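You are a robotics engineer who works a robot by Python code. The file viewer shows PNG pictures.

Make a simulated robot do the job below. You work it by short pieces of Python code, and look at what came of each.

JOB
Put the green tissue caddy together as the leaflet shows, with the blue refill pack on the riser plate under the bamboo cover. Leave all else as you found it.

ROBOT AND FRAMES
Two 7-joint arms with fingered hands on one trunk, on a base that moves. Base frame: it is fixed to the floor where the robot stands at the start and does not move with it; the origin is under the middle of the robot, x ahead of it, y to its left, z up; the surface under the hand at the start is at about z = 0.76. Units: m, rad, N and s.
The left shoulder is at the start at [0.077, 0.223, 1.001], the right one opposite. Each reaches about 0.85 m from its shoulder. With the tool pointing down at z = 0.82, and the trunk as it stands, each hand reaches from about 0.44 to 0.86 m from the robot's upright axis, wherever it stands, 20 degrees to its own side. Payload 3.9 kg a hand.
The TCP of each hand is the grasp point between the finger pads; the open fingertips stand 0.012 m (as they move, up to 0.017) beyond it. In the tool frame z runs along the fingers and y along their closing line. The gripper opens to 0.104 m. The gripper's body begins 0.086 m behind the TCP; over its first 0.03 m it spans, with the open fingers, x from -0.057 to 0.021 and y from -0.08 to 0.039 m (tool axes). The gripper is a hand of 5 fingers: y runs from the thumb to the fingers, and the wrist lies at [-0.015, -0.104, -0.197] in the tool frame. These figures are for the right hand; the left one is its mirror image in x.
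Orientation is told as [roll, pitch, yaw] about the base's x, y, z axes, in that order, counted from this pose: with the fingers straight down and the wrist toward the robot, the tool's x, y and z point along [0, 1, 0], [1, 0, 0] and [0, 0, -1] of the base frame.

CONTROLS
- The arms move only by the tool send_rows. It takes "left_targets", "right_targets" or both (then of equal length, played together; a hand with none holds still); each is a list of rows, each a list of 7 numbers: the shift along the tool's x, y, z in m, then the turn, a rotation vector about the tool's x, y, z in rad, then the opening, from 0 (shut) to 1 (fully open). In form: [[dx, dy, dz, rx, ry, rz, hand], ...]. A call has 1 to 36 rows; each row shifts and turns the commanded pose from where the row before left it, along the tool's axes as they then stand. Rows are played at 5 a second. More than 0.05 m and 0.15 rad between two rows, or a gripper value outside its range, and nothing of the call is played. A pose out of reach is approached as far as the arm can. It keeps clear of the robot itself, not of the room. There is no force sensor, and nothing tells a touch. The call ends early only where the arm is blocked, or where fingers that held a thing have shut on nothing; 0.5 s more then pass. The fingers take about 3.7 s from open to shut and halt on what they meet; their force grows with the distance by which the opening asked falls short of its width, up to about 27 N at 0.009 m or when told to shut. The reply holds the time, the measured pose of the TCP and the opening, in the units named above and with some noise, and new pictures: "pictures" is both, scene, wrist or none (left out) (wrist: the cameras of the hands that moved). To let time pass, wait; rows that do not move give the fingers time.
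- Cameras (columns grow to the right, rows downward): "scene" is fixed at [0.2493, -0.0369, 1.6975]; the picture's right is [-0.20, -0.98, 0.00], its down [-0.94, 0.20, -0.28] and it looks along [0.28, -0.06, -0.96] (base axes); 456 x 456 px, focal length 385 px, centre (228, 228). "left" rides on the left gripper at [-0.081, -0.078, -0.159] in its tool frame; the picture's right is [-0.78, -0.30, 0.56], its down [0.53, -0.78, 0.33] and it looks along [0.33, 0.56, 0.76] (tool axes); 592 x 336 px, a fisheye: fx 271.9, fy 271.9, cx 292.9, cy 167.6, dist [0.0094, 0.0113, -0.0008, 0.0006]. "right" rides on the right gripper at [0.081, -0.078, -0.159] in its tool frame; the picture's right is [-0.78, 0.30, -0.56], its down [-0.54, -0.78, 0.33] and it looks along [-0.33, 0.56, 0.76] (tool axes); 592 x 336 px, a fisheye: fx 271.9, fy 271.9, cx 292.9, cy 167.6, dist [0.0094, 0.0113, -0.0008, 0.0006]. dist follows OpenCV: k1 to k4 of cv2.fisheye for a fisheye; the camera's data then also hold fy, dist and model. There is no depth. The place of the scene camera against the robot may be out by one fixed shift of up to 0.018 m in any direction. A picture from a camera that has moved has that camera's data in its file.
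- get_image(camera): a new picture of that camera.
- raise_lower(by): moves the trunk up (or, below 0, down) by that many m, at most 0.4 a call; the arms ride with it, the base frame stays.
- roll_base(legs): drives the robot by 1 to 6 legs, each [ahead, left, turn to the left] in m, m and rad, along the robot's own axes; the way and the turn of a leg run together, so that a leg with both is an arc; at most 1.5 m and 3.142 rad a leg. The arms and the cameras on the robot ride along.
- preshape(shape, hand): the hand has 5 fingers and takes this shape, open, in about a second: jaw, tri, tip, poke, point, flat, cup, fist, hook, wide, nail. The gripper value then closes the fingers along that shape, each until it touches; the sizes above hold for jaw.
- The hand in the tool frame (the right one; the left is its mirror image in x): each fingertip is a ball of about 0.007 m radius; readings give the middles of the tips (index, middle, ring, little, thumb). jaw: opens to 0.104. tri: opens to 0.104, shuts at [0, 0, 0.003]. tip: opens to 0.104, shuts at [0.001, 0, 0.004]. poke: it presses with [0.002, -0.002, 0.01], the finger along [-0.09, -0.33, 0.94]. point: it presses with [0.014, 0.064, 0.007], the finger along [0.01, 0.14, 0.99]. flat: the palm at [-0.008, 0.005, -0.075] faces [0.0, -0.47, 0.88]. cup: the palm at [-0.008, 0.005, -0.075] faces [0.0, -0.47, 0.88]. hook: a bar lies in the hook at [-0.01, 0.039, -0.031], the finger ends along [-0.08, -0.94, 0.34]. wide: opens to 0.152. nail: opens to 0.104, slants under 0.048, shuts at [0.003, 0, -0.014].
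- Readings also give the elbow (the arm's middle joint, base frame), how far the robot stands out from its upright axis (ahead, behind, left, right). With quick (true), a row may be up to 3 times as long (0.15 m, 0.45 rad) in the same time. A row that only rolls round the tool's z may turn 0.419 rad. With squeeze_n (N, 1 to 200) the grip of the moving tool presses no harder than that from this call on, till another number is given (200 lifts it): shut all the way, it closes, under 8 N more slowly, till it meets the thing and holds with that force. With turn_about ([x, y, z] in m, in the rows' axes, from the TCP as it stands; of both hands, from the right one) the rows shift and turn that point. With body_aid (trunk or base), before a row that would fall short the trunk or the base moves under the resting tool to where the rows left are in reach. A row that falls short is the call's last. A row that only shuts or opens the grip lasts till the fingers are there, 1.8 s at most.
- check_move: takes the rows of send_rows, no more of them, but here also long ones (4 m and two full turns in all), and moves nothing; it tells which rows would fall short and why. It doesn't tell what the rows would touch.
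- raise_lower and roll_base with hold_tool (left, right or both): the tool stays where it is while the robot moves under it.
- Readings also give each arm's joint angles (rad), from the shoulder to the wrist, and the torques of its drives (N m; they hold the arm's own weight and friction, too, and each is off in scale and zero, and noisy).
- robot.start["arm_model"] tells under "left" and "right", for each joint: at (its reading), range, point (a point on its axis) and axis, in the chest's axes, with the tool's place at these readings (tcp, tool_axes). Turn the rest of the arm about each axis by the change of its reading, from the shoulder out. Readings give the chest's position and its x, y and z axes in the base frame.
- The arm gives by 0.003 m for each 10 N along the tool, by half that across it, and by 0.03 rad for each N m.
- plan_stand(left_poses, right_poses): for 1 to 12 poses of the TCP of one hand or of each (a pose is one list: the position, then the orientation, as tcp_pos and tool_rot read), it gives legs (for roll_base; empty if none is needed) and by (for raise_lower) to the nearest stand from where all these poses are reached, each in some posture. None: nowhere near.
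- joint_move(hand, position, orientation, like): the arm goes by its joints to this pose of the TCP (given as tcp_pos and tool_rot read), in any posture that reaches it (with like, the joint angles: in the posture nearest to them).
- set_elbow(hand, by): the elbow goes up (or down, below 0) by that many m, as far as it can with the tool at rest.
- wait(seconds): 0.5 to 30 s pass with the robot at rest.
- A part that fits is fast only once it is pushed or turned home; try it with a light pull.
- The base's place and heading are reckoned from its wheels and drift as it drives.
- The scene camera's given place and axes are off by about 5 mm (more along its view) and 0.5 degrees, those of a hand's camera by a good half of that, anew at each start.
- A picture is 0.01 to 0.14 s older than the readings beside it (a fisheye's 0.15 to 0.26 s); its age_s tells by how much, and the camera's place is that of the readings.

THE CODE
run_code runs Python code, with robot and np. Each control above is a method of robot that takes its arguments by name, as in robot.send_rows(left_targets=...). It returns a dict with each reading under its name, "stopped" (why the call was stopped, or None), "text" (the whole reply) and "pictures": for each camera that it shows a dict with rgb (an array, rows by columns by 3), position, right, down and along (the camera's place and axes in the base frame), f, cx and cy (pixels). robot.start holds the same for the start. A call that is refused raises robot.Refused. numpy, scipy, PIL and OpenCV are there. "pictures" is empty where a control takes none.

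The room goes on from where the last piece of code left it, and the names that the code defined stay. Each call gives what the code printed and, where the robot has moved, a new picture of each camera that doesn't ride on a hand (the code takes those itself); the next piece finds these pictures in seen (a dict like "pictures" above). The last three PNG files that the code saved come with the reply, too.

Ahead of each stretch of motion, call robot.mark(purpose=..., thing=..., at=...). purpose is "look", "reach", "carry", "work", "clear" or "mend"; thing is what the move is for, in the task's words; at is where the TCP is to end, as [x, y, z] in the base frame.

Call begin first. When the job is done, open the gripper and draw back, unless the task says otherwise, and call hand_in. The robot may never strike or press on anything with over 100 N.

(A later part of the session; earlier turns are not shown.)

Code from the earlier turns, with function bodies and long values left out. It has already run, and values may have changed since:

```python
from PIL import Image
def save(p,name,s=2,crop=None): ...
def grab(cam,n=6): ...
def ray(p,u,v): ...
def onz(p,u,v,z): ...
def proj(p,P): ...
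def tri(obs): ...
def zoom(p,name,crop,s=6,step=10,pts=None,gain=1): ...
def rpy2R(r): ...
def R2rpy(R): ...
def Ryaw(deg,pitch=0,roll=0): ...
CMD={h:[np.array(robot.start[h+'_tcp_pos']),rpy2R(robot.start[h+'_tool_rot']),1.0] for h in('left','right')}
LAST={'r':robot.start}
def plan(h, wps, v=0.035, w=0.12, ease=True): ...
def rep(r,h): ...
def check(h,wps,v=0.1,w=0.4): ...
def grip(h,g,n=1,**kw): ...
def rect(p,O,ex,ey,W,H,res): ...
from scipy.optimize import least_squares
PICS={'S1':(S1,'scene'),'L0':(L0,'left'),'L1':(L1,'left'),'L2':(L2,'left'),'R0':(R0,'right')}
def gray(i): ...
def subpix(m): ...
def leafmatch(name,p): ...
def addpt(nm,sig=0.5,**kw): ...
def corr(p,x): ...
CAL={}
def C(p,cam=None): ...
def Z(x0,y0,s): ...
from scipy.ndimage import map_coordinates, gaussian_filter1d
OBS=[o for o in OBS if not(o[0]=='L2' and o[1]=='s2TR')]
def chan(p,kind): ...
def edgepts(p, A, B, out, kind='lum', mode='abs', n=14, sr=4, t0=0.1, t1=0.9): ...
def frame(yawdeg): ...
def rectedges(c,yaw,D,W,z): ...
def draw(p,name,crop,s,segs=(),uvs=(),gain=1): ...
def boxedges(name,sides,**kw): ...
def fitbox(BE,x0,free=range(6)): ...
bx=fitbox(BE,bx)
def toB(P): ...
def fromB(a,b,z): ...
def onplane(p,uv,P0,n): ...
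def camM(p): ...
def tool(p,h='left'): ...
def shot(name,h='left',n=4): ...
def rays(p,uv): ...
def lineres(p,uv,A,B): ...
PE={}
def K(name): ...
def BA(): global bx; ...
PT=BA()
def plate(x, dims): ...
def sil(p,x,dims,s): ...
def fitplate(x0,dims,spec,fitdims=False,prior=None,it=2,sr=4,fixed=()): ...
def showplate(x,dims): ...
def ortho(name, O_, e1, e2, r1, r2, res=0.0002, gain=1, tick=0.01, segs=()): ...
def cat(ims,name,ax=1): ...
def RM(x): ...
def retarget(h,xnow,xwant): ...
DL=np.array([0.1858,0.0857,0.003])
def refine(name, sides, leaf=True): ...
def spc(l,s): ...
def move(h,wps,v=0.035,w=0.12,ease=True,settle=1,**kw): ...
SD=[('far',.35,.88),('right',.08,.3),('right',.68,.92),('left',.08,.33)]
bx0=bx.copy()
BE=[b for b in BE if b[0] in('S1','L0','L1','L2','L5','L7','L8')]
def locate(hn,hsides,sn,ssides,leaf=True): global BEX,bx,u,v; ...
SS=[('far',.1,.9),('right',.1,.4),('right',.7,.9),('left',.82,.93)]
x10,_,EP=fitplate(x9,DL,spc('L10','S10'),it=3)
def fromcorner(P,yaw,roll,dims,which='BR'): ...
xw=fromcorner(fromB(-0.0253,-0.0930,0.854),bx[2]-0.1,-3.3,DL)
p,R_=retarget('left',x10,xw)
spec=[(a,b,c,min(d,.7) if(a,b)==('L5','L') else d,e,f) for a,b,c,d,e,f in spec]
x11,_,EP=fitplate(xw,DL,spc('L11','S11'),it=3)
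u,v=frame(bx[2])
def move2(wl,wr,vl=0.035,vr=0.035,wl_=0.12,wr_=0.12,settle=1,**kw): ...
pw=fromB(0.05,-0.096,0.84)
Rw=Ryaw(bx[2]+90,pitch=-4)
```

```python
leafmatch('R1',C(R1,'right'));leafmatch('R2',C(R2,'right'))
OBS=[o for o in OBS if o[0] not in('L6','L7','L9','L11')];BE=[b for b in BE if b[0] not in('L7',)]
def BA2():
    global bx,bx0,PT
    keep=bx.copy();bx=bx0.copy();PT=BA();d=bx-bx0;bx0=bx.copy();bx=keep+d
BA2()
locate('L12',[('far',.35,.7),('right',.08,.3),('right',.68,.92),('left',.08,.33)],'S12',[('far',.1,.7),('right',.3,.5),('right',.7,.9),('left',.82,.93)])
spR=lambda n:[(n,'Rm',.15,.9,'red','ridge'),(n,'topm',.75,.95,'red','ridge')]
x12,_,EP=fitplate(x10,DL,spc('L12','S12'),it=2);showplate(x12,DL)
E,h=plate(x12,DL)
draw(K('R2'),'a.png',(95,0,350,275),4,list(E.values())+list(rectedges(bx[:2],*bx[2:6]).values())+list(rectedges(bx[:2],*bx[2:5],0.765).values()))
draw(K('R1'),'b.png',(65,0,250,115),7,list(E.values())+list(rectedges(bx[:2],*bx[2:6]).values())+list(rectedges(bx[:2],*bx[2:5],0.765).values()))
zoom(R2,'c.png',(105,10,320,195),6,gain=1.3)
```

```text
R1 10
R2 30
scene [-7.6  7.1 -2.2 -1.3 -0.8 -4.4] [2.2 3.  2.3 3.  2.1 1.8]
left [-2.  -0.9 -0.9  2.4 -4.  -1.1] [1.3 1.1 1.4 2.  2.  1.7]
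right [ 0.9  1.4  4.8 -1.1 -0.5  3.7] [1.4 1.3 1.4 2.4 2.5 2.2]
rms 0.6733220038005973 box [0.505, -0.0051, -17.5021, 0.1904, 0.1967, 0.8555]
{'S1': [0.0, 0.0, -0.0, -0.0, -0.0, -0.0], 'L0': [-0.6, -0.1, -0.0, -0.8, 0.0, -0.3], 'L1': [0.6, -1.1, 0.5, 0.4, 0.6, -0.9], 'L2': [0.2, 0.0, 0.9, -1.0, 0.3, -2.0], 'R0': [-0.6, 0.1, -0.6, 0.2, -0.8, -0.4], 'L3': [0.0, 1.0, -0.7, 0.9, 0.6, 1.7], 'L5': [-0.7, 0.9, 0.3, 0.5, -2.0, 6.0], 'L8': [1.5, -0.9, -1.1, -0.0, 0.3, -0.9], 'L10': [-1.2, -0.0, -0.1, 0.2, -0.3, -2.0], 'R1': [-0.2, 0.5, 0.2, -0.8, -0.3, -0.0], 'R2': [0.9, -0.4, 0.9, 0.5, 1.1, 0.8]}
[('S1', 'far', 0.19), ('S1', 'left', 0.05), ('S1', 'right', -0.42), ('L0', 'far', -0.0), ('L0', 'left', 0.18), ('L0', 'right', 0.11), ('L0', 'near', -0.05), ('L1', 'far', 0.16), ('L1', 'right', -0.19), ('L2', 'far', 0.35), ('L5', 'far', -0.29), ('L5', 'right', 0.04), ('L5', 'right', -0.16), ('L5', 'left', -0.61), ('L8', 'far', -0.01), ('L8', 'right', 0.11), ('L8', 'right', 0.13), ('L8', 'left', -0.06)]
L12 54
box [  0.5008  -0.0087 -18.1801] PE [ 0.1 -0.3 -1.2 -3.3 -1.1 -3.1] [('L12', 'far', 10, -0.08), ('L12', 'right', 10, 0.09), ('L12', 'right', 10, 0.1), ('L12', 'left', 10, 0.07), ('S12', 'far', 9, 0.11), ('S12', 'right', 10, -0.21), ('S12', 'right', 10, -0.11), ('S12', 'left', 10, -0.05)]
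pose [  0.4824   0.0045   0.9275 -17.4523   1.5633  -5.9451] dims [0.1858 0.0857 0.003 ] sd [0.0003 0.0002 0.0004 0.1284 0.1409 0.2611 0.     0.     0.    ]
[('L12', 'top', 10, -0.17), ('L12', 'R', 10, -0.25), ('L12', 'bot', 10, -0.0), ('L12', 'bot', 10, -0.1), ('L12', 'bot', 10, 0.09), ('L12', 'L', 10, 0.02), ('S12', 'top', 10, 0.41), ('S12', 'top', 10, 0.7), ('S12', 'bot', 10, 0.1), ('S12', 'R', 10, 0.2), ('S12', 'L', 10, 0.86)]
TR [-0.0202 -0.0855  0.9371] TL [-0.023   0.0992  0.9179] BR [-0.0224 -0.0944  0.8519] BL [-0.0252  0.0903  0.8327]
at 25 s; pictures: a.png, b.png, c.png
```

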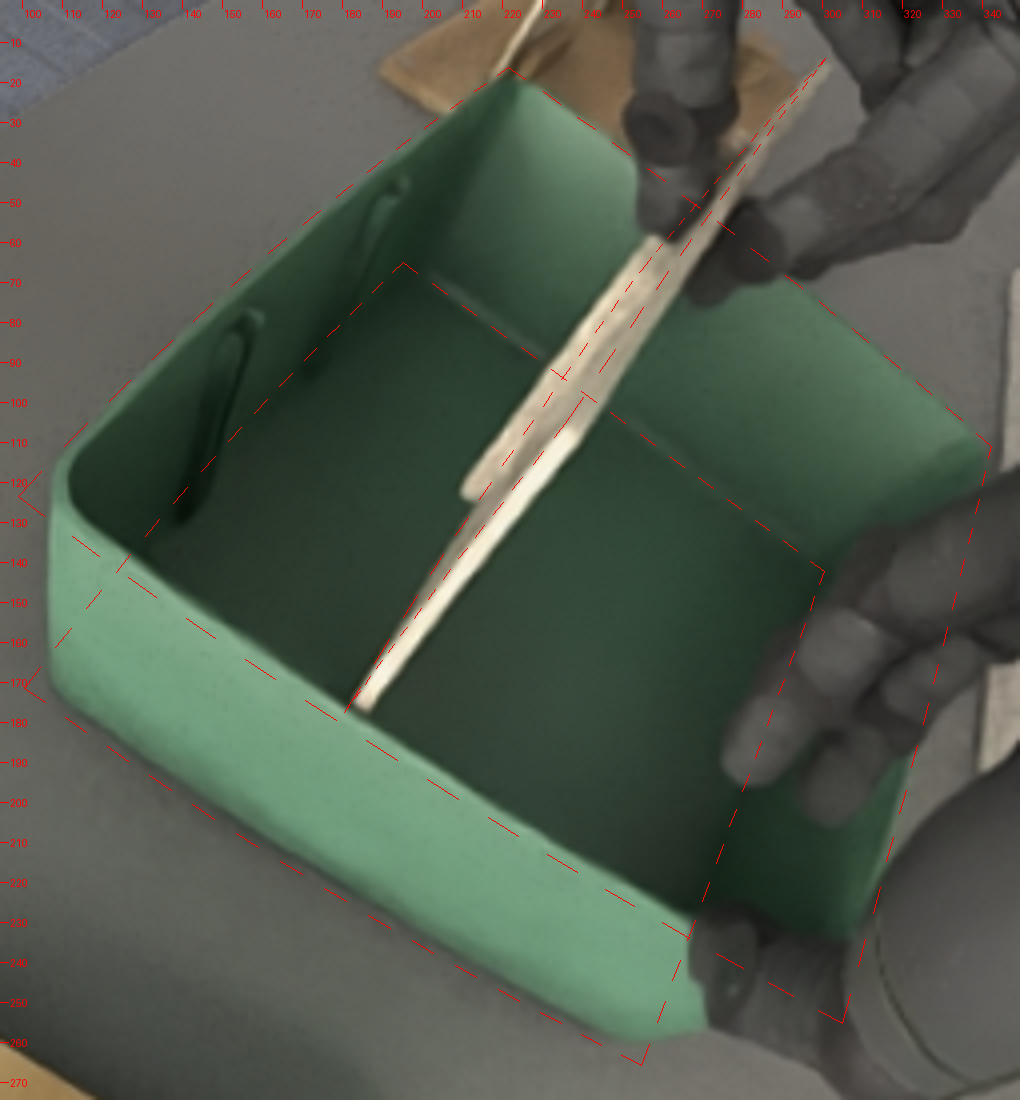

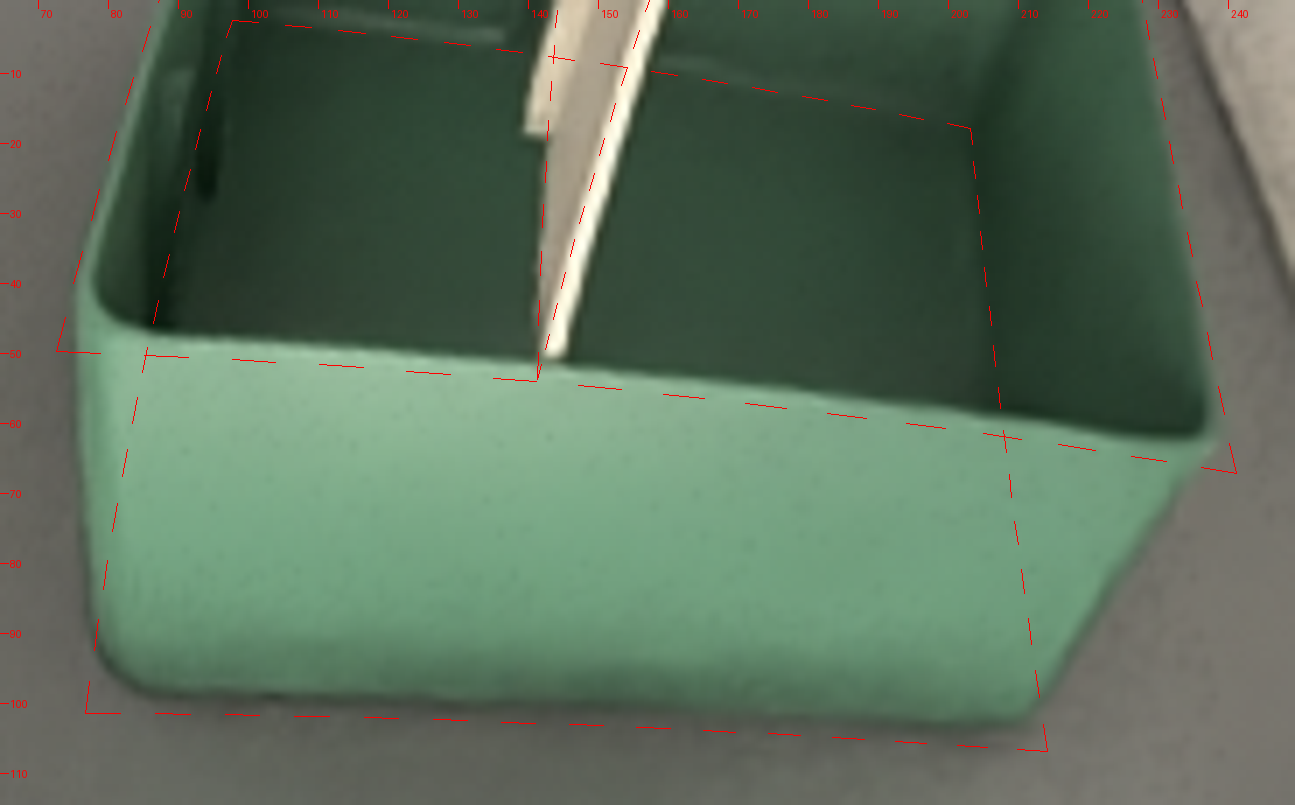

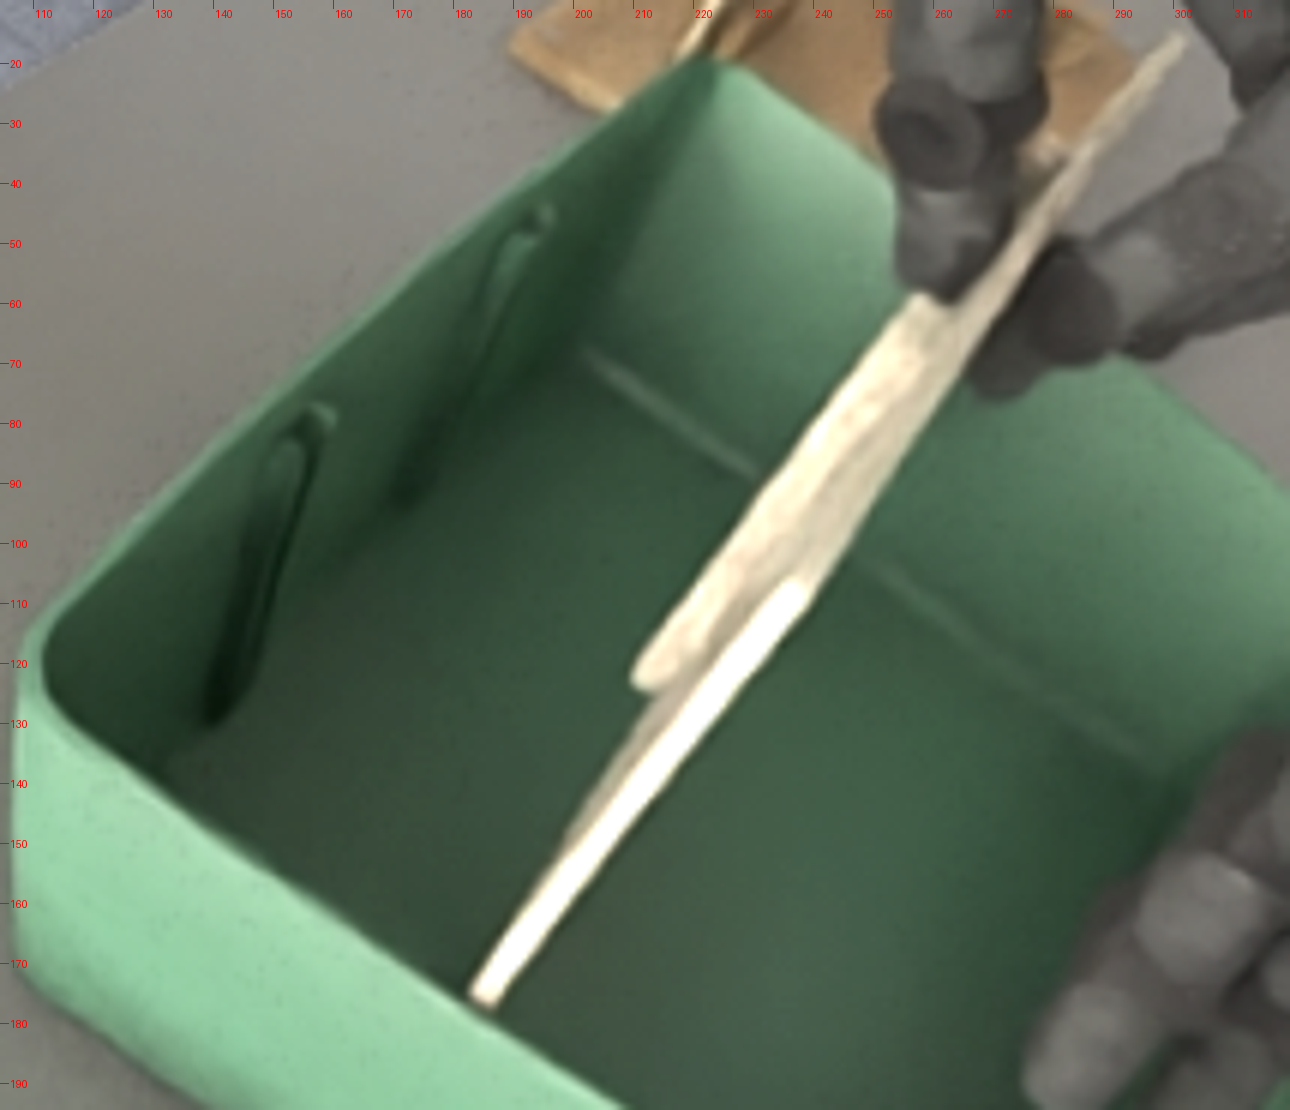

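```python
def fitline(spec,a0,b0,z0,axis,sr=4):
    # horizontal line along box axis; returns offset and height
    def seg(y):
        return (fromB(0.095,y[0],y[1]),fromB(-0.095,y[0],y[1]),v) if axis=='u' else (fromB(y[0],0.098,y[1]),fromB(y[0],-0.098,y[1]),u)
    y=np.array([b0 if axis=='u' else a0,z0])
    EP=[(n,edgepts(K(n),*seg(y),kind=kd,mode=md,t0=t0,t1=t1,sr=sr)) for n,t0,t1,kd,md in spec]
    s=least_squares(lambda y:np.concatenate([lineres(K(n),uv,*seg(y)[:2]) for n,uv in EP if len(uv)]),y,x_scale=.001,loss='soft_l1')
    print(s.x.round(4),[(n,len(uv),round(float(np.median(lineres(K(n),uv,*seg(s.x)[:2]))),2)) for n,uv in EP if len(uv)]);return s.x
print('right inner');fitline([('R1',.1,.55,'lum','fall'),('R1',.7,.9,'lum','fall'),('R2',.25,.55,'lum','fall'),('R2',.7,.9,'lum','fall'),('L12',.7,.9,'lum','fall'),('L12',.1,.3,'lum','fall'),('S12',.3,.5,'lum','fall')],0,-0.095,0.8555,'u')
print('near inner');fitline([('R2',.15,.9,'lum','fall'),('L12',.15,.9,'lum','fall'),('R1',.7,.9,'lum','fall'),('S12',.45,.55,'lum','fall')],-0.092,0,0.8555,'v',sr=3)
print('left outer');fitline([('R2',.06,.3,'gr','fall'),('R2',.76,.92,'gr','fall'),('L12',.7,.9,'gr','fall'),('S12',.07,.17,'gr','fall')],0,0.098,0.8555,'u',sr=3)
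def prof(n,P,d,rng=(-.008,.008),along=None):
    s=np.arange(rng[0],rng[1]+1e-9,.0005);p=K(n);I=chan(p,'lum');o=0
    for k in np.linspace(-.008,.008,9):
        q=proj(p,P+k*along+s[:,None]*d);o=o+map_coordinates(I,[q[:,1],q[:,0]],order=3)/9
    print(n,o.round().astype(int))
prof('L12',fromB(-0.06,-0.096,0.8555),v,(-.006,.006),u)
sp=spc('L12','S12')+[('R2','R',.15,.9,'red','fall'),('R2','top',.02,.25,'red','fall'),('R2','bot',.12,.25,'red','fall'),('R1','R',.45,.9,'red','fall'),('R1','bot',.1,.25,'red','fall')]
x,d,EP=fitplate(x12,DL,sp,True);showplate(x,d)
zr=Z(105,10,6)
for nm,ob in(('TR',[('R2',zr(799,588)),('L12',(403.3,123.5))]),('TL',[('R2',zr(1180,38)),('L12',(213.5,266))]),('BR',[('R2',zr(483,1003)),('R1',Z(65,0,7)(553,360)),('L12',(443,176.5))])):
    X,e=tri([(K(n),*q) for n,q in ob]);print(nm,toB(X).round(4),e)
cat([np.array(Image.fromarray(s['rgb']).crop(c).resize((480,480),Image.NEAREST)) for s,c in((R1,(130,35,160,65)),(R2,(170,160,200,190)),(L12,(428,163,458,193)))],'a.png')
```

```text
right inner
[-0.0958  0.8568] [('R1', 14, 0.08), ('R1', 14, 0.0), ('R2', 14, -0.28), ('R2', 14, 0.07), ('L12', 14, -0.2), ('L12', 14, 0.01), ('S12', 14, 0.71)]
near inner
[-0.0925  0.8558] [('R2', 14, -0.08), ('L12', 12, 0.31), ('R1', 14, -0.12), ('S12', 14, -0.62)]
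left outer
[0.0981 0.8562] [('R2', 14, -0.04), ('R2', 14, 0.16), ('L12', 14, -0.04), ('S12', 14, 0.07)]
L12 [112 112 112 111 109 107 110 126 149 162 153 129 101  79  65  58  54  52  51  49  47  45  43  41  39]
pose [  0.4855   0.0069   0.9245 -17.7121   1.5585  -6.409 ] dims [0.1924 0.0893 0.002 ] sd [0.0003 0.0004 0.0004 0.1119 0.1488 0.2465 0.0007 0.0006 0.0003]
[('L12', 'top', 10, -0.03), ('L12', 'R', 10, -0.11), ('L12', 'bot', 10, 0.12), ('L12', 'bot', 10, -0.08), ('L12', 'bot', 10, 0.02), ('L12', 'L', 10, -0.05), ('S12', 'top', 10, 0.0), ('S12', 'top', 10, 0.2), ('S12', 'bot', 10, -0.25), ('S12', 'R', 10, 0.5), ('S12', 'L', 10, 0.06), ('R2', 'R', 10, -0.16), ('R2', 'top', 10, -0.01), ('R2', 'bot', 8, 0.24), ('R1', 'R', 10, 0.31), ('R1', 'bot', 9, -0.17)]
TR [-0.0183 -0.0855  0.9353] TL [-0.0205  0.1057  0.9138] BR [-0.0207 -0.0954  0.8465] BL [-0.0228  0.0957  0.8251]
TR [-0.0187 -0.0847  0.9359] [array([ 0.2, -0. ]), array([0.2, 0.1])]
TL [-0.0218  0.1044  0.9142] [array([-0.2,  0.1]), array([-0.2, -0.2])]
BR [-0.021  -0.0928  0.8537] [array([-1.1, -0.6]), array([-0.7,  0.6]), array([-1.6, -1.4])]
at 25 s; pictures: a.png
```

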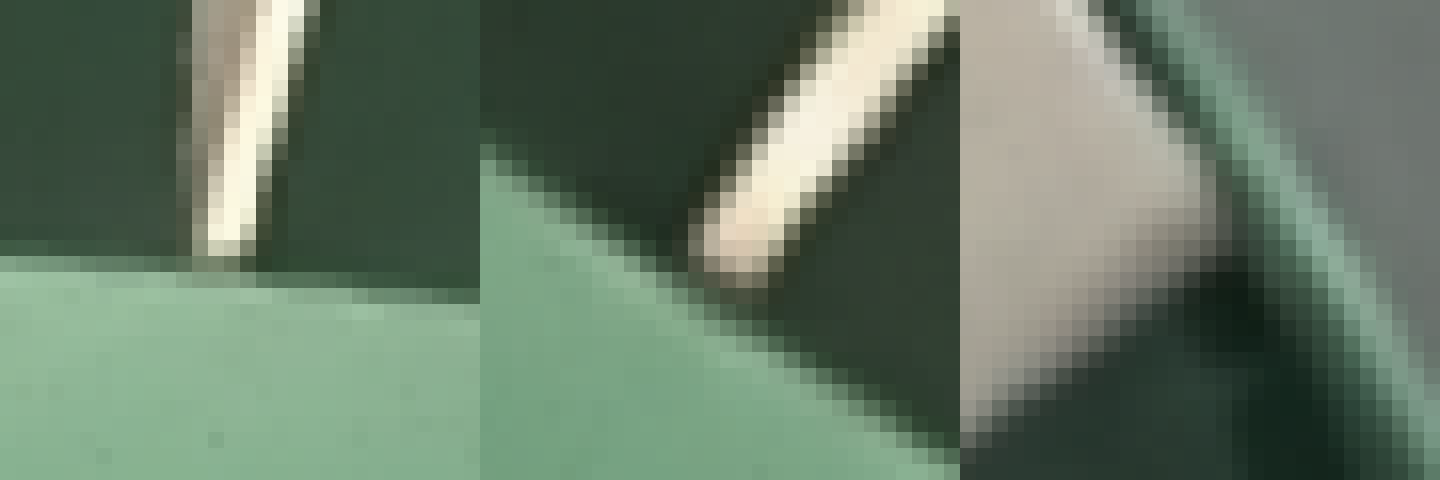

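```python
DL=np.array([0.1902,0.088,0.0026]);bx[5]=bx0[5]=0.856
x12,_,EP=fitplate(x,DL,sp);showplate(x12,DL)
pw=fromB(0.05,-0.098,0.841);Rw=Ryaw(bx[2]+90,pitch=-4)
move('right',[(pw,Rw,0.2)],v=0.02,settle=0)
t,Rt=tool(L12);E,h=plate(x12,DL);M=RM(x12);print('tcp in plate',(M.T@(t-x12[:3])).round(4))
pg=x12[:3]+M@np.array([(M.T@(t-x12[:3]))[0],-0.066,-0.0145])-(t-CMD['left'][0]);print(pg,toB(pg))
robot.mark(purpose='mend',thing='long divider',at=pg.round(4).tolist())
r=robot.send_rows(left_targets=[[0,0,0,0,0,0,0.22]],right_targets=[[0,0,0,0,0,0,0.0]]);CMD['left'][2]=.22;CMD['right'][2]=0;LAST['r']=r;rep(r,'left');rep(r,'right')
shot('R3','right');shot('L13');save(R3,'a.png');save(L13,'b.png')
check('left',[(pg,Ryaw(bx[2],pitch=-5,roll=-3),None)])
```

```text
pose [  0.4847   0.006    0.925  -17.5495   1.4682  -6.2356] dims [0.1902 0.088  0.0026] sd [0.0001 0.0001 0.0002 0.0563 0.0715 0.1847 0.     0.     0.    ]
[('L12', 'top', 10, -0.02), ('L12', 'R', 10, -0.25), ('L12', 'bot', 10, -0.04), ('L12', 'bot', 10, -0.1), ('L12', 'bot', 10, 0.07), ('L12', 'L', 10, -0.02), ('S12', 'top', 10, -0.01), ('S12', 'top', 10, 0.34), ('S12', 'bot', 10, -0.24), ('S12', 'R', 10, 0.47), ('S12', 'L', 10, 0.3), ('R2', 'R', 10, -0.03), ('R2', 'top', 10, 0.09), ('R2', 'bot', 8, 0.72), ('R1', 'R', 10, 0.38), ('R1', 'bot', 9, 0.04)]
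TR [-0.0186 -0.0855  0.9353] TL [-0.0212  0.1036  0.9146] BR [-0.0207 -0.0951  0.8478] BL [-0.0233  0.094   0.8272]
right t 26.5 pos [0.5162, -0.1172, 0.843] rot [ 0.  -4.  72.1] w 0.0199 err mm [-1.5  0.3  2. ] stopped None
   q [-0.78, 2.358, 0.932, 1.831, 2.323, -0.634, -0.649] tau [13.45, 1.71, 6.3, -1.63, 0.14, 0.82, -0.12] elbow [0.2921, -0.4423, 1.1183]
tcp in plate [ 0.0013  0.0021 -0.0158]
[ 0.4662379  -0.05879359  0.9155005 ] [-0.0171772  -0.05831863  0.9155005 ]
left t 28.3 pos [0.4857, 0.006, 0.9092] rot [  1.   -5.8 -17.5] w 0.0218 err mm [-0.7  0.3  2.4] stopped None
   q [1.876, 0.457, -1.311, 2.101, 1.038, -1.609, 1.264] tau [13.93, 0.77, 5.3, -0.92, -0.85, 0.32, -0.11] elbow [0.3815, 0.3511, 1.0263]
right t 28.3 pos [0.5165, -0.1174, 0.8425] rot [ 0.1 -4.  72.1] w 0.0001 err mm [-1.2  0.1  1.5] stopped None
   q [-0.782, 2.358, 0.932, 1.831, 2.323, -0.634, -0.651] tau [14.24, 1.71, 6.96, -1.86, 0.39, 0.86, -0.05] elbow [0.2921, -0.4423, 1.1183]
R3 tcp [ 0.5166 -0.1169  0.8418] rpy [ 0.07 -3.96 72.04] err mm [-1.1  0.6  0.8] deg [-0.01  0.08  0.22]
L13 tcp [0.4857 0.0058 0.9089] rpy [  1.13  -5.79 -17.52] err mm [-0.7  0.1  2.1] deg [ 0.29 -0.25 -0.06]
every row is in reach
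left fingertips at the last pose, as now bent (base frame): [[0.481, -0.073, 0.915], [0.486, -0.057, 0.914], [0.464, -0.028, 0.972], [0.465, -0.016, 0.977], [0.448, -0.052, 0.913]]
at 28 s; pictures: scene, a.png, b.png
```

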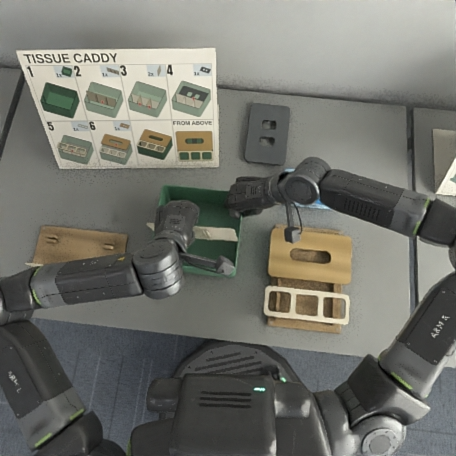

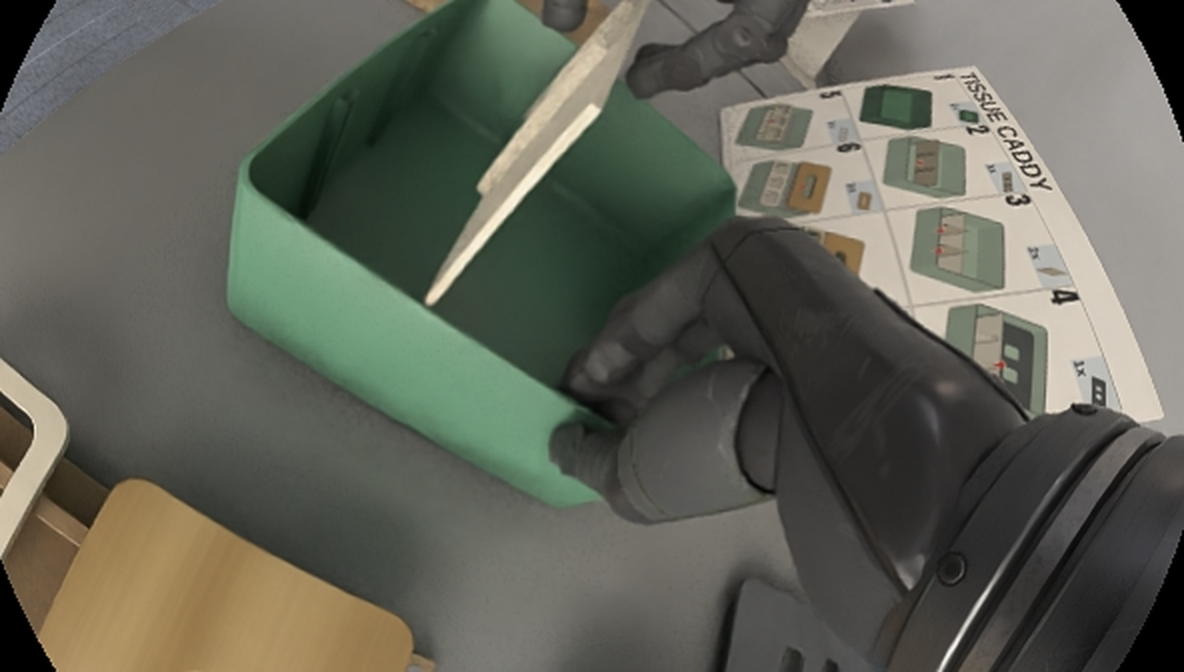

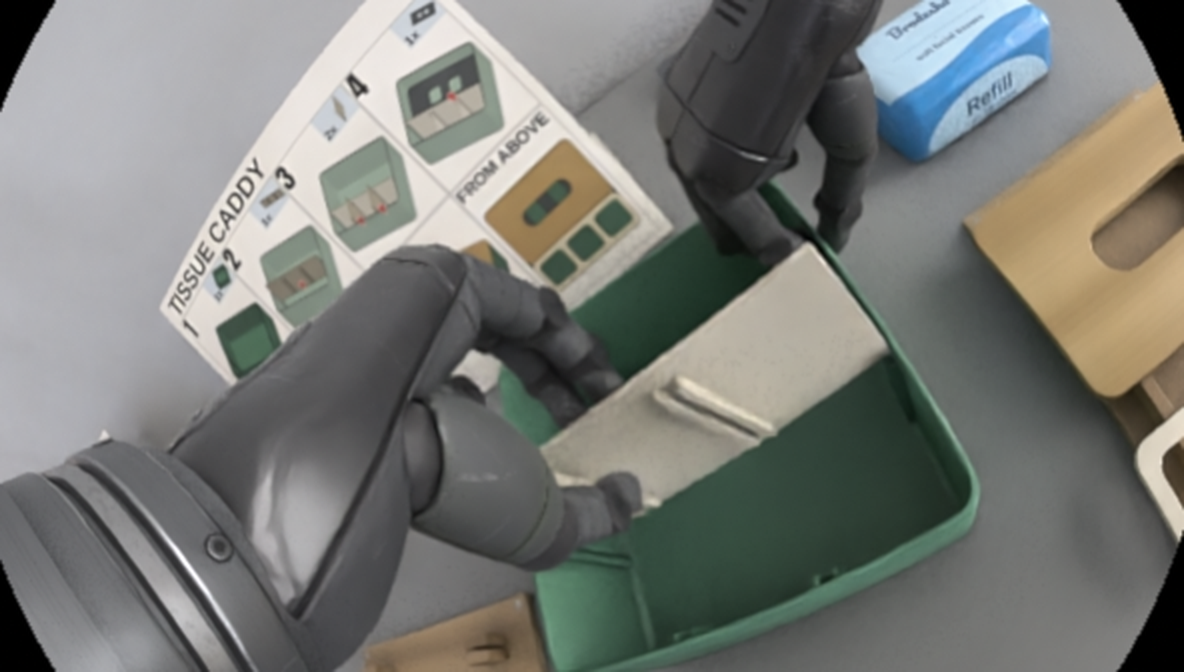

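```python
tr,Rr=tool(R3,'right')
for q in[(715,0),(690,35),(660,70),(657,120),(670,170),(715,230),(760,265)]:
    P=onplane(K('L13'),(q[0]/2,q[1]/2),fromB(0.038,0,0),u);print('R',toB(P).round(3),(Rr.T@(P-tr)).round(3))
for q in[(877,10),(878,110),(862,215),(840,250)]:
    P=onplane(K('L13'),(q[0]/2,q[1]/2),fromB(0.048,0,0),u);print('Rthumb',toB(P).round(3),(Rr.T@(P-tr)).round(3))
tl,Rl=tool(L12)
for q in[(575,140),(640,110),(690,65),(745,10)]:
    P=onplane(K('R2'),(q[0]/2,q[1]/2),tl-0.012*v,v);print('L',toB(P).round(3),(Rl.T@(P-tl)).round(3))
```

```text
R [ 0.038 -0.107  0.983] [ 0.011  0.    -0.141]
R [ 0.038 -0.095  0.978] [ 0.011  0.012 -0.136]
R [ 0.038 -0.081  0.975] [ 0.011  0.026 -0.131]
R [ 0.038 -0.071  0.96 ] [ 0.011  0.035 -0.116]
R [ 0.038 -0.063  0.941] [ 0.011  0.041 -0.096]
R [ 0.038 -0.062  0.903] [ 0.011  0.04  -0.059]
R [ 0.038 -0.068  0.869] [ 0.011  0.031 -0.025]
Rthumb [ 0.048 -0.162  0.938] [ 0.001 -0.057 -0.101]
Rthumb [ 0.048 -0.148  0.896] [ 0.001 -0.046 -0.057]
Rthumb [ 0.048 -0.123  0.843] [ 0.001 -0.025 -0.003]
Rthumb [ 0.048 -0.106  0.829] [ 0.001 -0.009  0.012]
L [-0.003 -0.003  0.917] [-0.012  0.016 -0.007]
L [ 0.006 -0.003  0.946] [-0.012  0.029 -0.034]
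L [ 0.007 -0.003  0.972] [-0.011  0.032 -0.06 ]
L [ 0.006 -0.003  0.999] [-0.011  0.034 -0.087]
at 28 s; pictures: none, as the robot has not moved
```

```python
pg=pg+0.002*v-0.001*u
move('left',[(pg,Ryaw(bx[2]+0.3,pitch=-5.5,roll=-3),0.2)],v=0.02,settle=0)
grip('left',0.0,1,squeeze_n=27)
shot('L14');shot('R4','right')
move('left',[(pg+[0,0,0.007],None,None)],v=0.003,settle=2)
shot('L15');shot('R5','right');shot('S15','scene')
cat([np.array(Image.fromarray(s['rgb']).crop((100,0,380,260)).resize((700,650),Image.BICUBIC)) for s in(R4,R5)],'a.png')
save(L14,'b.png');save(L15,'c.png');print(LAST['r']['right_joint torques'])
```

```text
left t 29.9 pos [0.4644, -0.0553, 0.9161] rot [ -2.8  -5.6 -18. ] w 0.0205 err mm [-1.5  1.3  0.6] stopped None
   q [1.88, 0.29, -1.292, 2.04, 1.033, -1.637, 1.365] tau [14.38, 0.6, 5.77, -0.54, -0.78, 0.24, -0.09] elbow [0.3946, 0.297, 1.0279]
left t 31.3 pos [0.4642, -0.0554, 0.9159] rot [ -2.8  -5.6 -18. ] w 0.0001 err mm [-1.7  1.2  0.4] stopped None
   q [1.878, 0.29, -1.292, 2.04, 1.033, -1.635, 1.365] tau [13.8, 1.09, 5.32, -0.76, -1.0, 0.05, -0.13] elbow [0.3946, 0.297, 1.0279]
   tips [[-0.0056, 0.006, 0.0043], [0.0082, 0.0065, 0.0039], [0.025, -0.007, -0.0571], [0.0361, -0.0084, -0.0642], [0.0001, -0.006, 0.0019]]
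L14 tcp [ 0.4643 -0.0555  0.9163] rpy [ -2.64  -5.52 -18.15] err mm [-1.6  1.1  0.8] deg [ 0.33 -0.13 -0.24]
R4 tcp [ 0.5168 -0.1167  0.8423] rpy [ 0.04 -4.03 71.94] err mm [-0.9  0.7  1.3] deg [0.04 0.03 0.12]
left t 32.6 pos [0.4641, -0.0562, 0.924] rot [ -2.8  -5.6 -18. ] w 0.0001 err mm [-1.8  0.4  1.5] stopped None
   q [1.89, 0.284, -1.279, 2.03, 1.049, -1.644, 1.36] tau [14.15, 1.21, 5.57, -1.13, -0.99, 0.29, -0.13] elbow [0.3926, 0.2955, 1.0344]
L15 tcp [ 0.4657 -0.0558  0.9233] rpy [ -2.73  -5.64 -18.06] err mm [-0.3  0.8  0.8] deg [ 0.21 -0.21 -0.15]
R5 tcp [ 0.5166 -0.117   0.8418] rpy [ 0.05 -3.98 72.  ] err mm [-1.   0.4  0.8] deg [-0.    0.05  0.18]
[14.19, 2.83, 7.29, -2.03, 0.39, 0.92, -0.05]
at 33 s; pictures: scene, a.png, b.png, c.png
```

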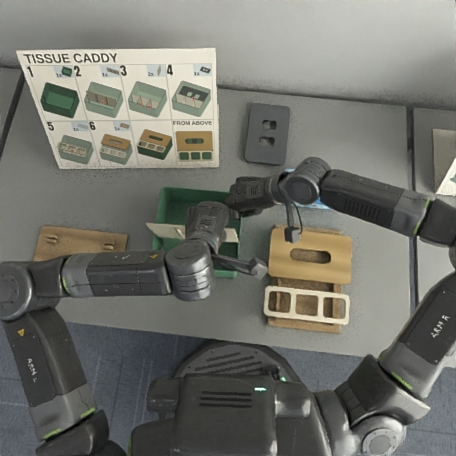

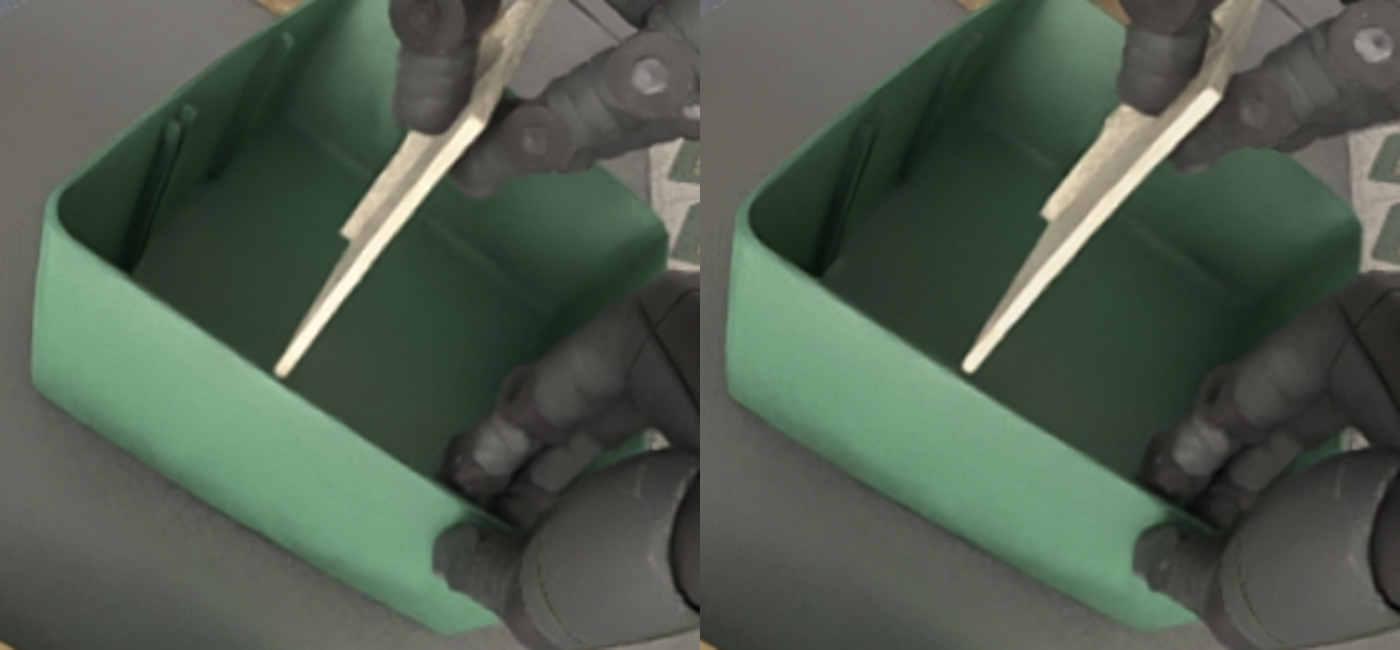

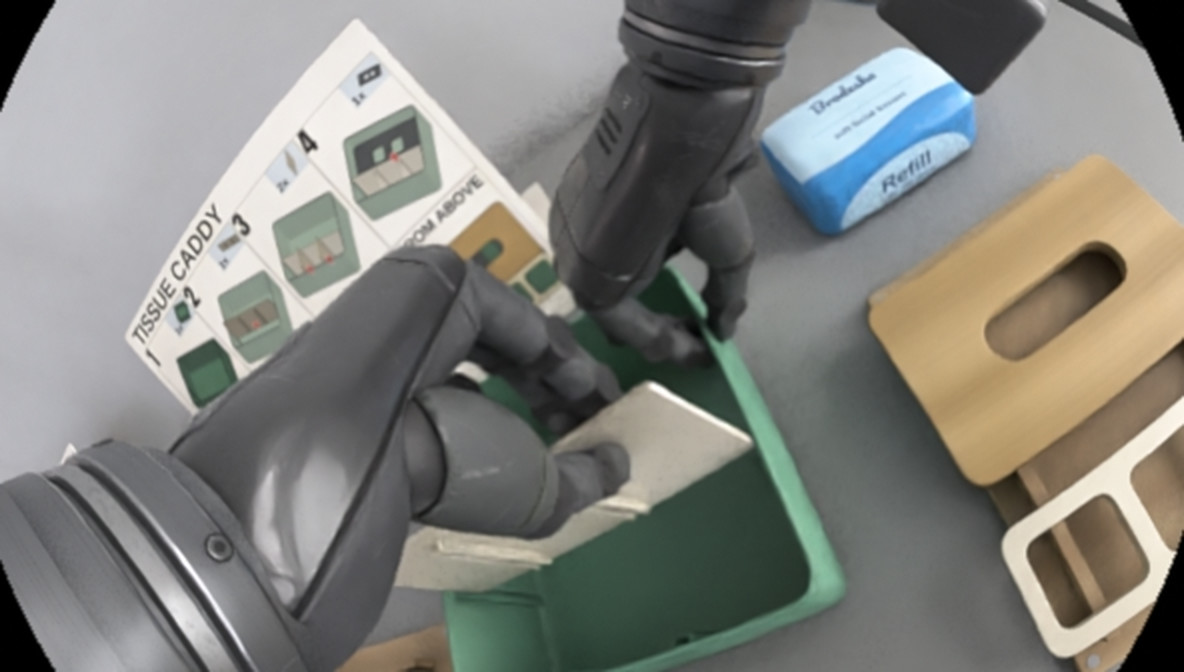

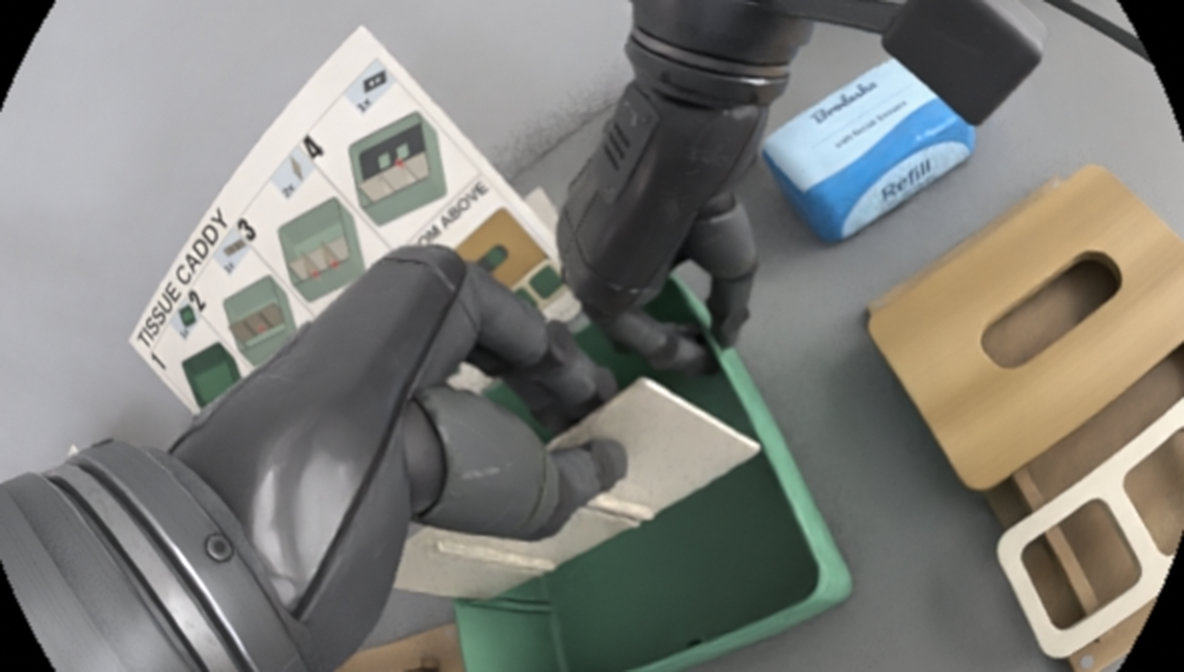

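```python
WI,DI=0.1912,0.185
def bedges(b):
    E=rectedges(b[:2],*b[2:6]);E.update({'i'+k:e for k,e in rectedges(b[:2],b[2],DI,WI,b[5]).items()});return E
def locate2(specs,sr0=5):
    global bx,u,v,BEX
    hs=[n for n in specs if PICS[n][1]!='scene'];ob={}
    for n in hs:
        if not any(o[0]==n for o in OBS): leafmatch(n,C(*PICS[n]))
        ob[n]=[o for o in OBS if o[0]==n and o[1] in PT]
    ps=np.array([.0007]*3+[.003]*3);bs=np.array([.001,.001,.3,0,0,0]);m=6*len(hs)
    for it in range(2):
        E=bedges(bx)
        BEX=[(n,s,edgepts(K(n),*E[s],kind='lum' if s[0]=='i' else 'green',mode='rise' if s[0]=='i' else 'fall',t0=a,t1=b,sr=sr0 if it==0 and n in hs else 2.5,n=10)) for n,sd in specs.items() for s,a,b in sd]
        def f(y):
            Q={n:K(n) for n in specs};r=[y[:m],y[m:]*0.05];E=bedges(bx+np.r_[y[m:],0,0,0]*bs)
            for i,n in enumerate(hs):
                Q[n]=corr(PICS[n][0],CAL[PICS[n][1]]+y[6*i:6*i+6]*ps)
                if ob[n]: r.append(((proj(Q[n],np.array([PT[o[1]] for o in ob[n]]))-np.array([o[2] for o in ob[n]]))/.7).ravel())
            r+=[lineres(Q[n],uv,*E[s][:2])/(.6 if n in hs else .9) for n,s,uv in BEX if len(uv)];return np.concatenate(r)
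        s=least_squares(f,np.zeros(m+3),loss='soft_l1',f_scale=1.5);bx=bx+np.r_[s.x[m:],0,0,0]*bs
        for i,n in enumerate(hs): PE[n]=s.x[6*i:6*i+6]*ps
    E=bedges(bx);u,v=frame(bx[2])
    print('box',bx[:3].round(4),[(n,(PE[n]*1000).round(1).tolist()) for n in hs],[(n,sd,len(uv),round(float(np.median(lineres(K(n),uv,*E[sd][:2]))),2)) for n,sd,uv in BEX if len(uv)])
def bspec(l,r,s): return {l:[('iright',.38,.52),('iright',.68,.9),('left',.08,.3),('inear',.1,.5)],r:[('iright',.35,.55),('iright',.68,.9),('inear',.1,.7)],s:[('far',.1,.6),('left',.82,.93),('left',.08,.2),('right',.4,.55)]}
locate2(bspec('L15','R5','S15'))
def pspec(l,r,s): return [(l,'top',.01,.08,'red','fall'),(l,'R',.1,.85,'red','fall'),(l,'bot',.04,.27,'red','fall'),(l,'bot',.42,.6,'red','fall'),(l,'bot',.75,.92,'red','fall'),(l,'L',.3,.6,'red','fall'),(r,'R',.1,.85,'red','fall'),(r,'top',.02,.3,'red','fall'),(r,'bot',.1,.25,'red','fall'),(s,'top',.65,.95,'red','fall'),(s,'bot',.72,.92,'red','fall'),(s,'L',.2,.6,'red','fall')]
x=x12.copy();x[:3]+=[0.001,0,0.005];x[4]=5;x[5]=-7
x15,_,EP=fitplate(x,DL,pspec('L15','R5','S15'),it=3,sr=6);showplate(x15,DL)
x,d,_=fitplate(x15,DL,pspec('L15','R5','S15'),True);showplate(x,d)
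def dr(n,f,crop,s,x,dims=None,gain=1): draw(K(n),f,crop,s,[sil(K(n),x,DL if dims is None else dims,k) for k in('top','bot','R','L')],np.vstack([np.zeros((0,2))]+[e[2] for e in EP+BEX if e[0]==n]),gain=gain)
dr('L15','a.png',(190,150,440,336),5,x15);dr('R5','b.png',(100,0,380,260),4,x15)
```

```text
L15 44
R5 57
box [  0.499   -0.01   -17.1307] [('L15', [0.3, -0.7, -1.4, -2.6, -1.6, -1.5]), ('R5', [0.1, -0.7, -0.1, -0.1, 1.7, 0.1])] [('L15', 'iright', 10, 0.05), ('L15', 'iright', 10, 0.12), ('L15', 'left', 6, 0.25), ('L15', 'inear', 7, 0.02), ('R5', 'iright', 10, -0.08), ('R5', 'iright', 10, -0.03), ('R5', 'inear', 9, 0.08), ('S15', 'far', 10, 0.27), ('S15', 'left', 10, 0.18), ('S15', 'left', 8, 0.64), ('S15', 'right', 10, -0.02)]
pose [  0.4837   0.0062   0.9317 -17.6567   2.8722  -6.9914] dims [0.1902 0.088  0.0026] sd [0.0001 0.0002 0.0003 0.0599 0.0792 0.1849 0.     0.     0.    ]
[('L15', 'top', 10, -0.21), ('L15', 'R', 10, -0.07), ('L15', 'bot', 10, -0.02), ('L15', 'bot', 10, 0.1), ('L15', 'bot', 10, 0.06), ('L15', 'L', 10, 0.08), ('R5', 'R', 10, -0.0), ('R5', 'top', 9, 0.59), ('R5', 'bot', 10, -0.1), ('S15', 'top', 10, -0.18), ('S15', 'bot', 10, -0.09), ('S15', 'L', 10, -0.05)]
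TR [-0.0197 -0.0834  0.9432] TL [-0.0191  0.1054  0.9201] BR [-0.0242 -0.0941  0.856 ] BL [-0.0236  0.0947  0.8329]
pose [  0.4836   0.0062   0.9316 -17.7024   2.7035  -7.0772] dims [0.1901 0.0878 0.0029] sd [0.0004 0.0004 0.0007 0.126  0.1864 0.3079 0.0008 0.0006 0.0002]
[('L15', 'top', 10, -0.21), ('L15', 'R', 10, -0.05), ('L15', 'bot', 10, -0.05), ('L15', 'bot', 10, 0.09), ('L15', 'bot', 10, 0.04), ('L15', 'L', 10, 0.06), ('R5', 'R', 10, 0.14), ('R5', 'top', 9, 0.56), ('R5', 'bot', 10, 0.03), ('S15', 'top', 10, -0.23), ('S15', 'bot', 10, -0.11), ('S15', 'L', 10, -0.07)]
TR [-0.0199 -0.0833  0.9433] TL [-0.0192  0.1053  0.9199] BR [-0.0241 -0.0941  0.8563] BL [-0.0234  0.0945  0.8329]
at 33 s; pictures: a.png, b.png
```

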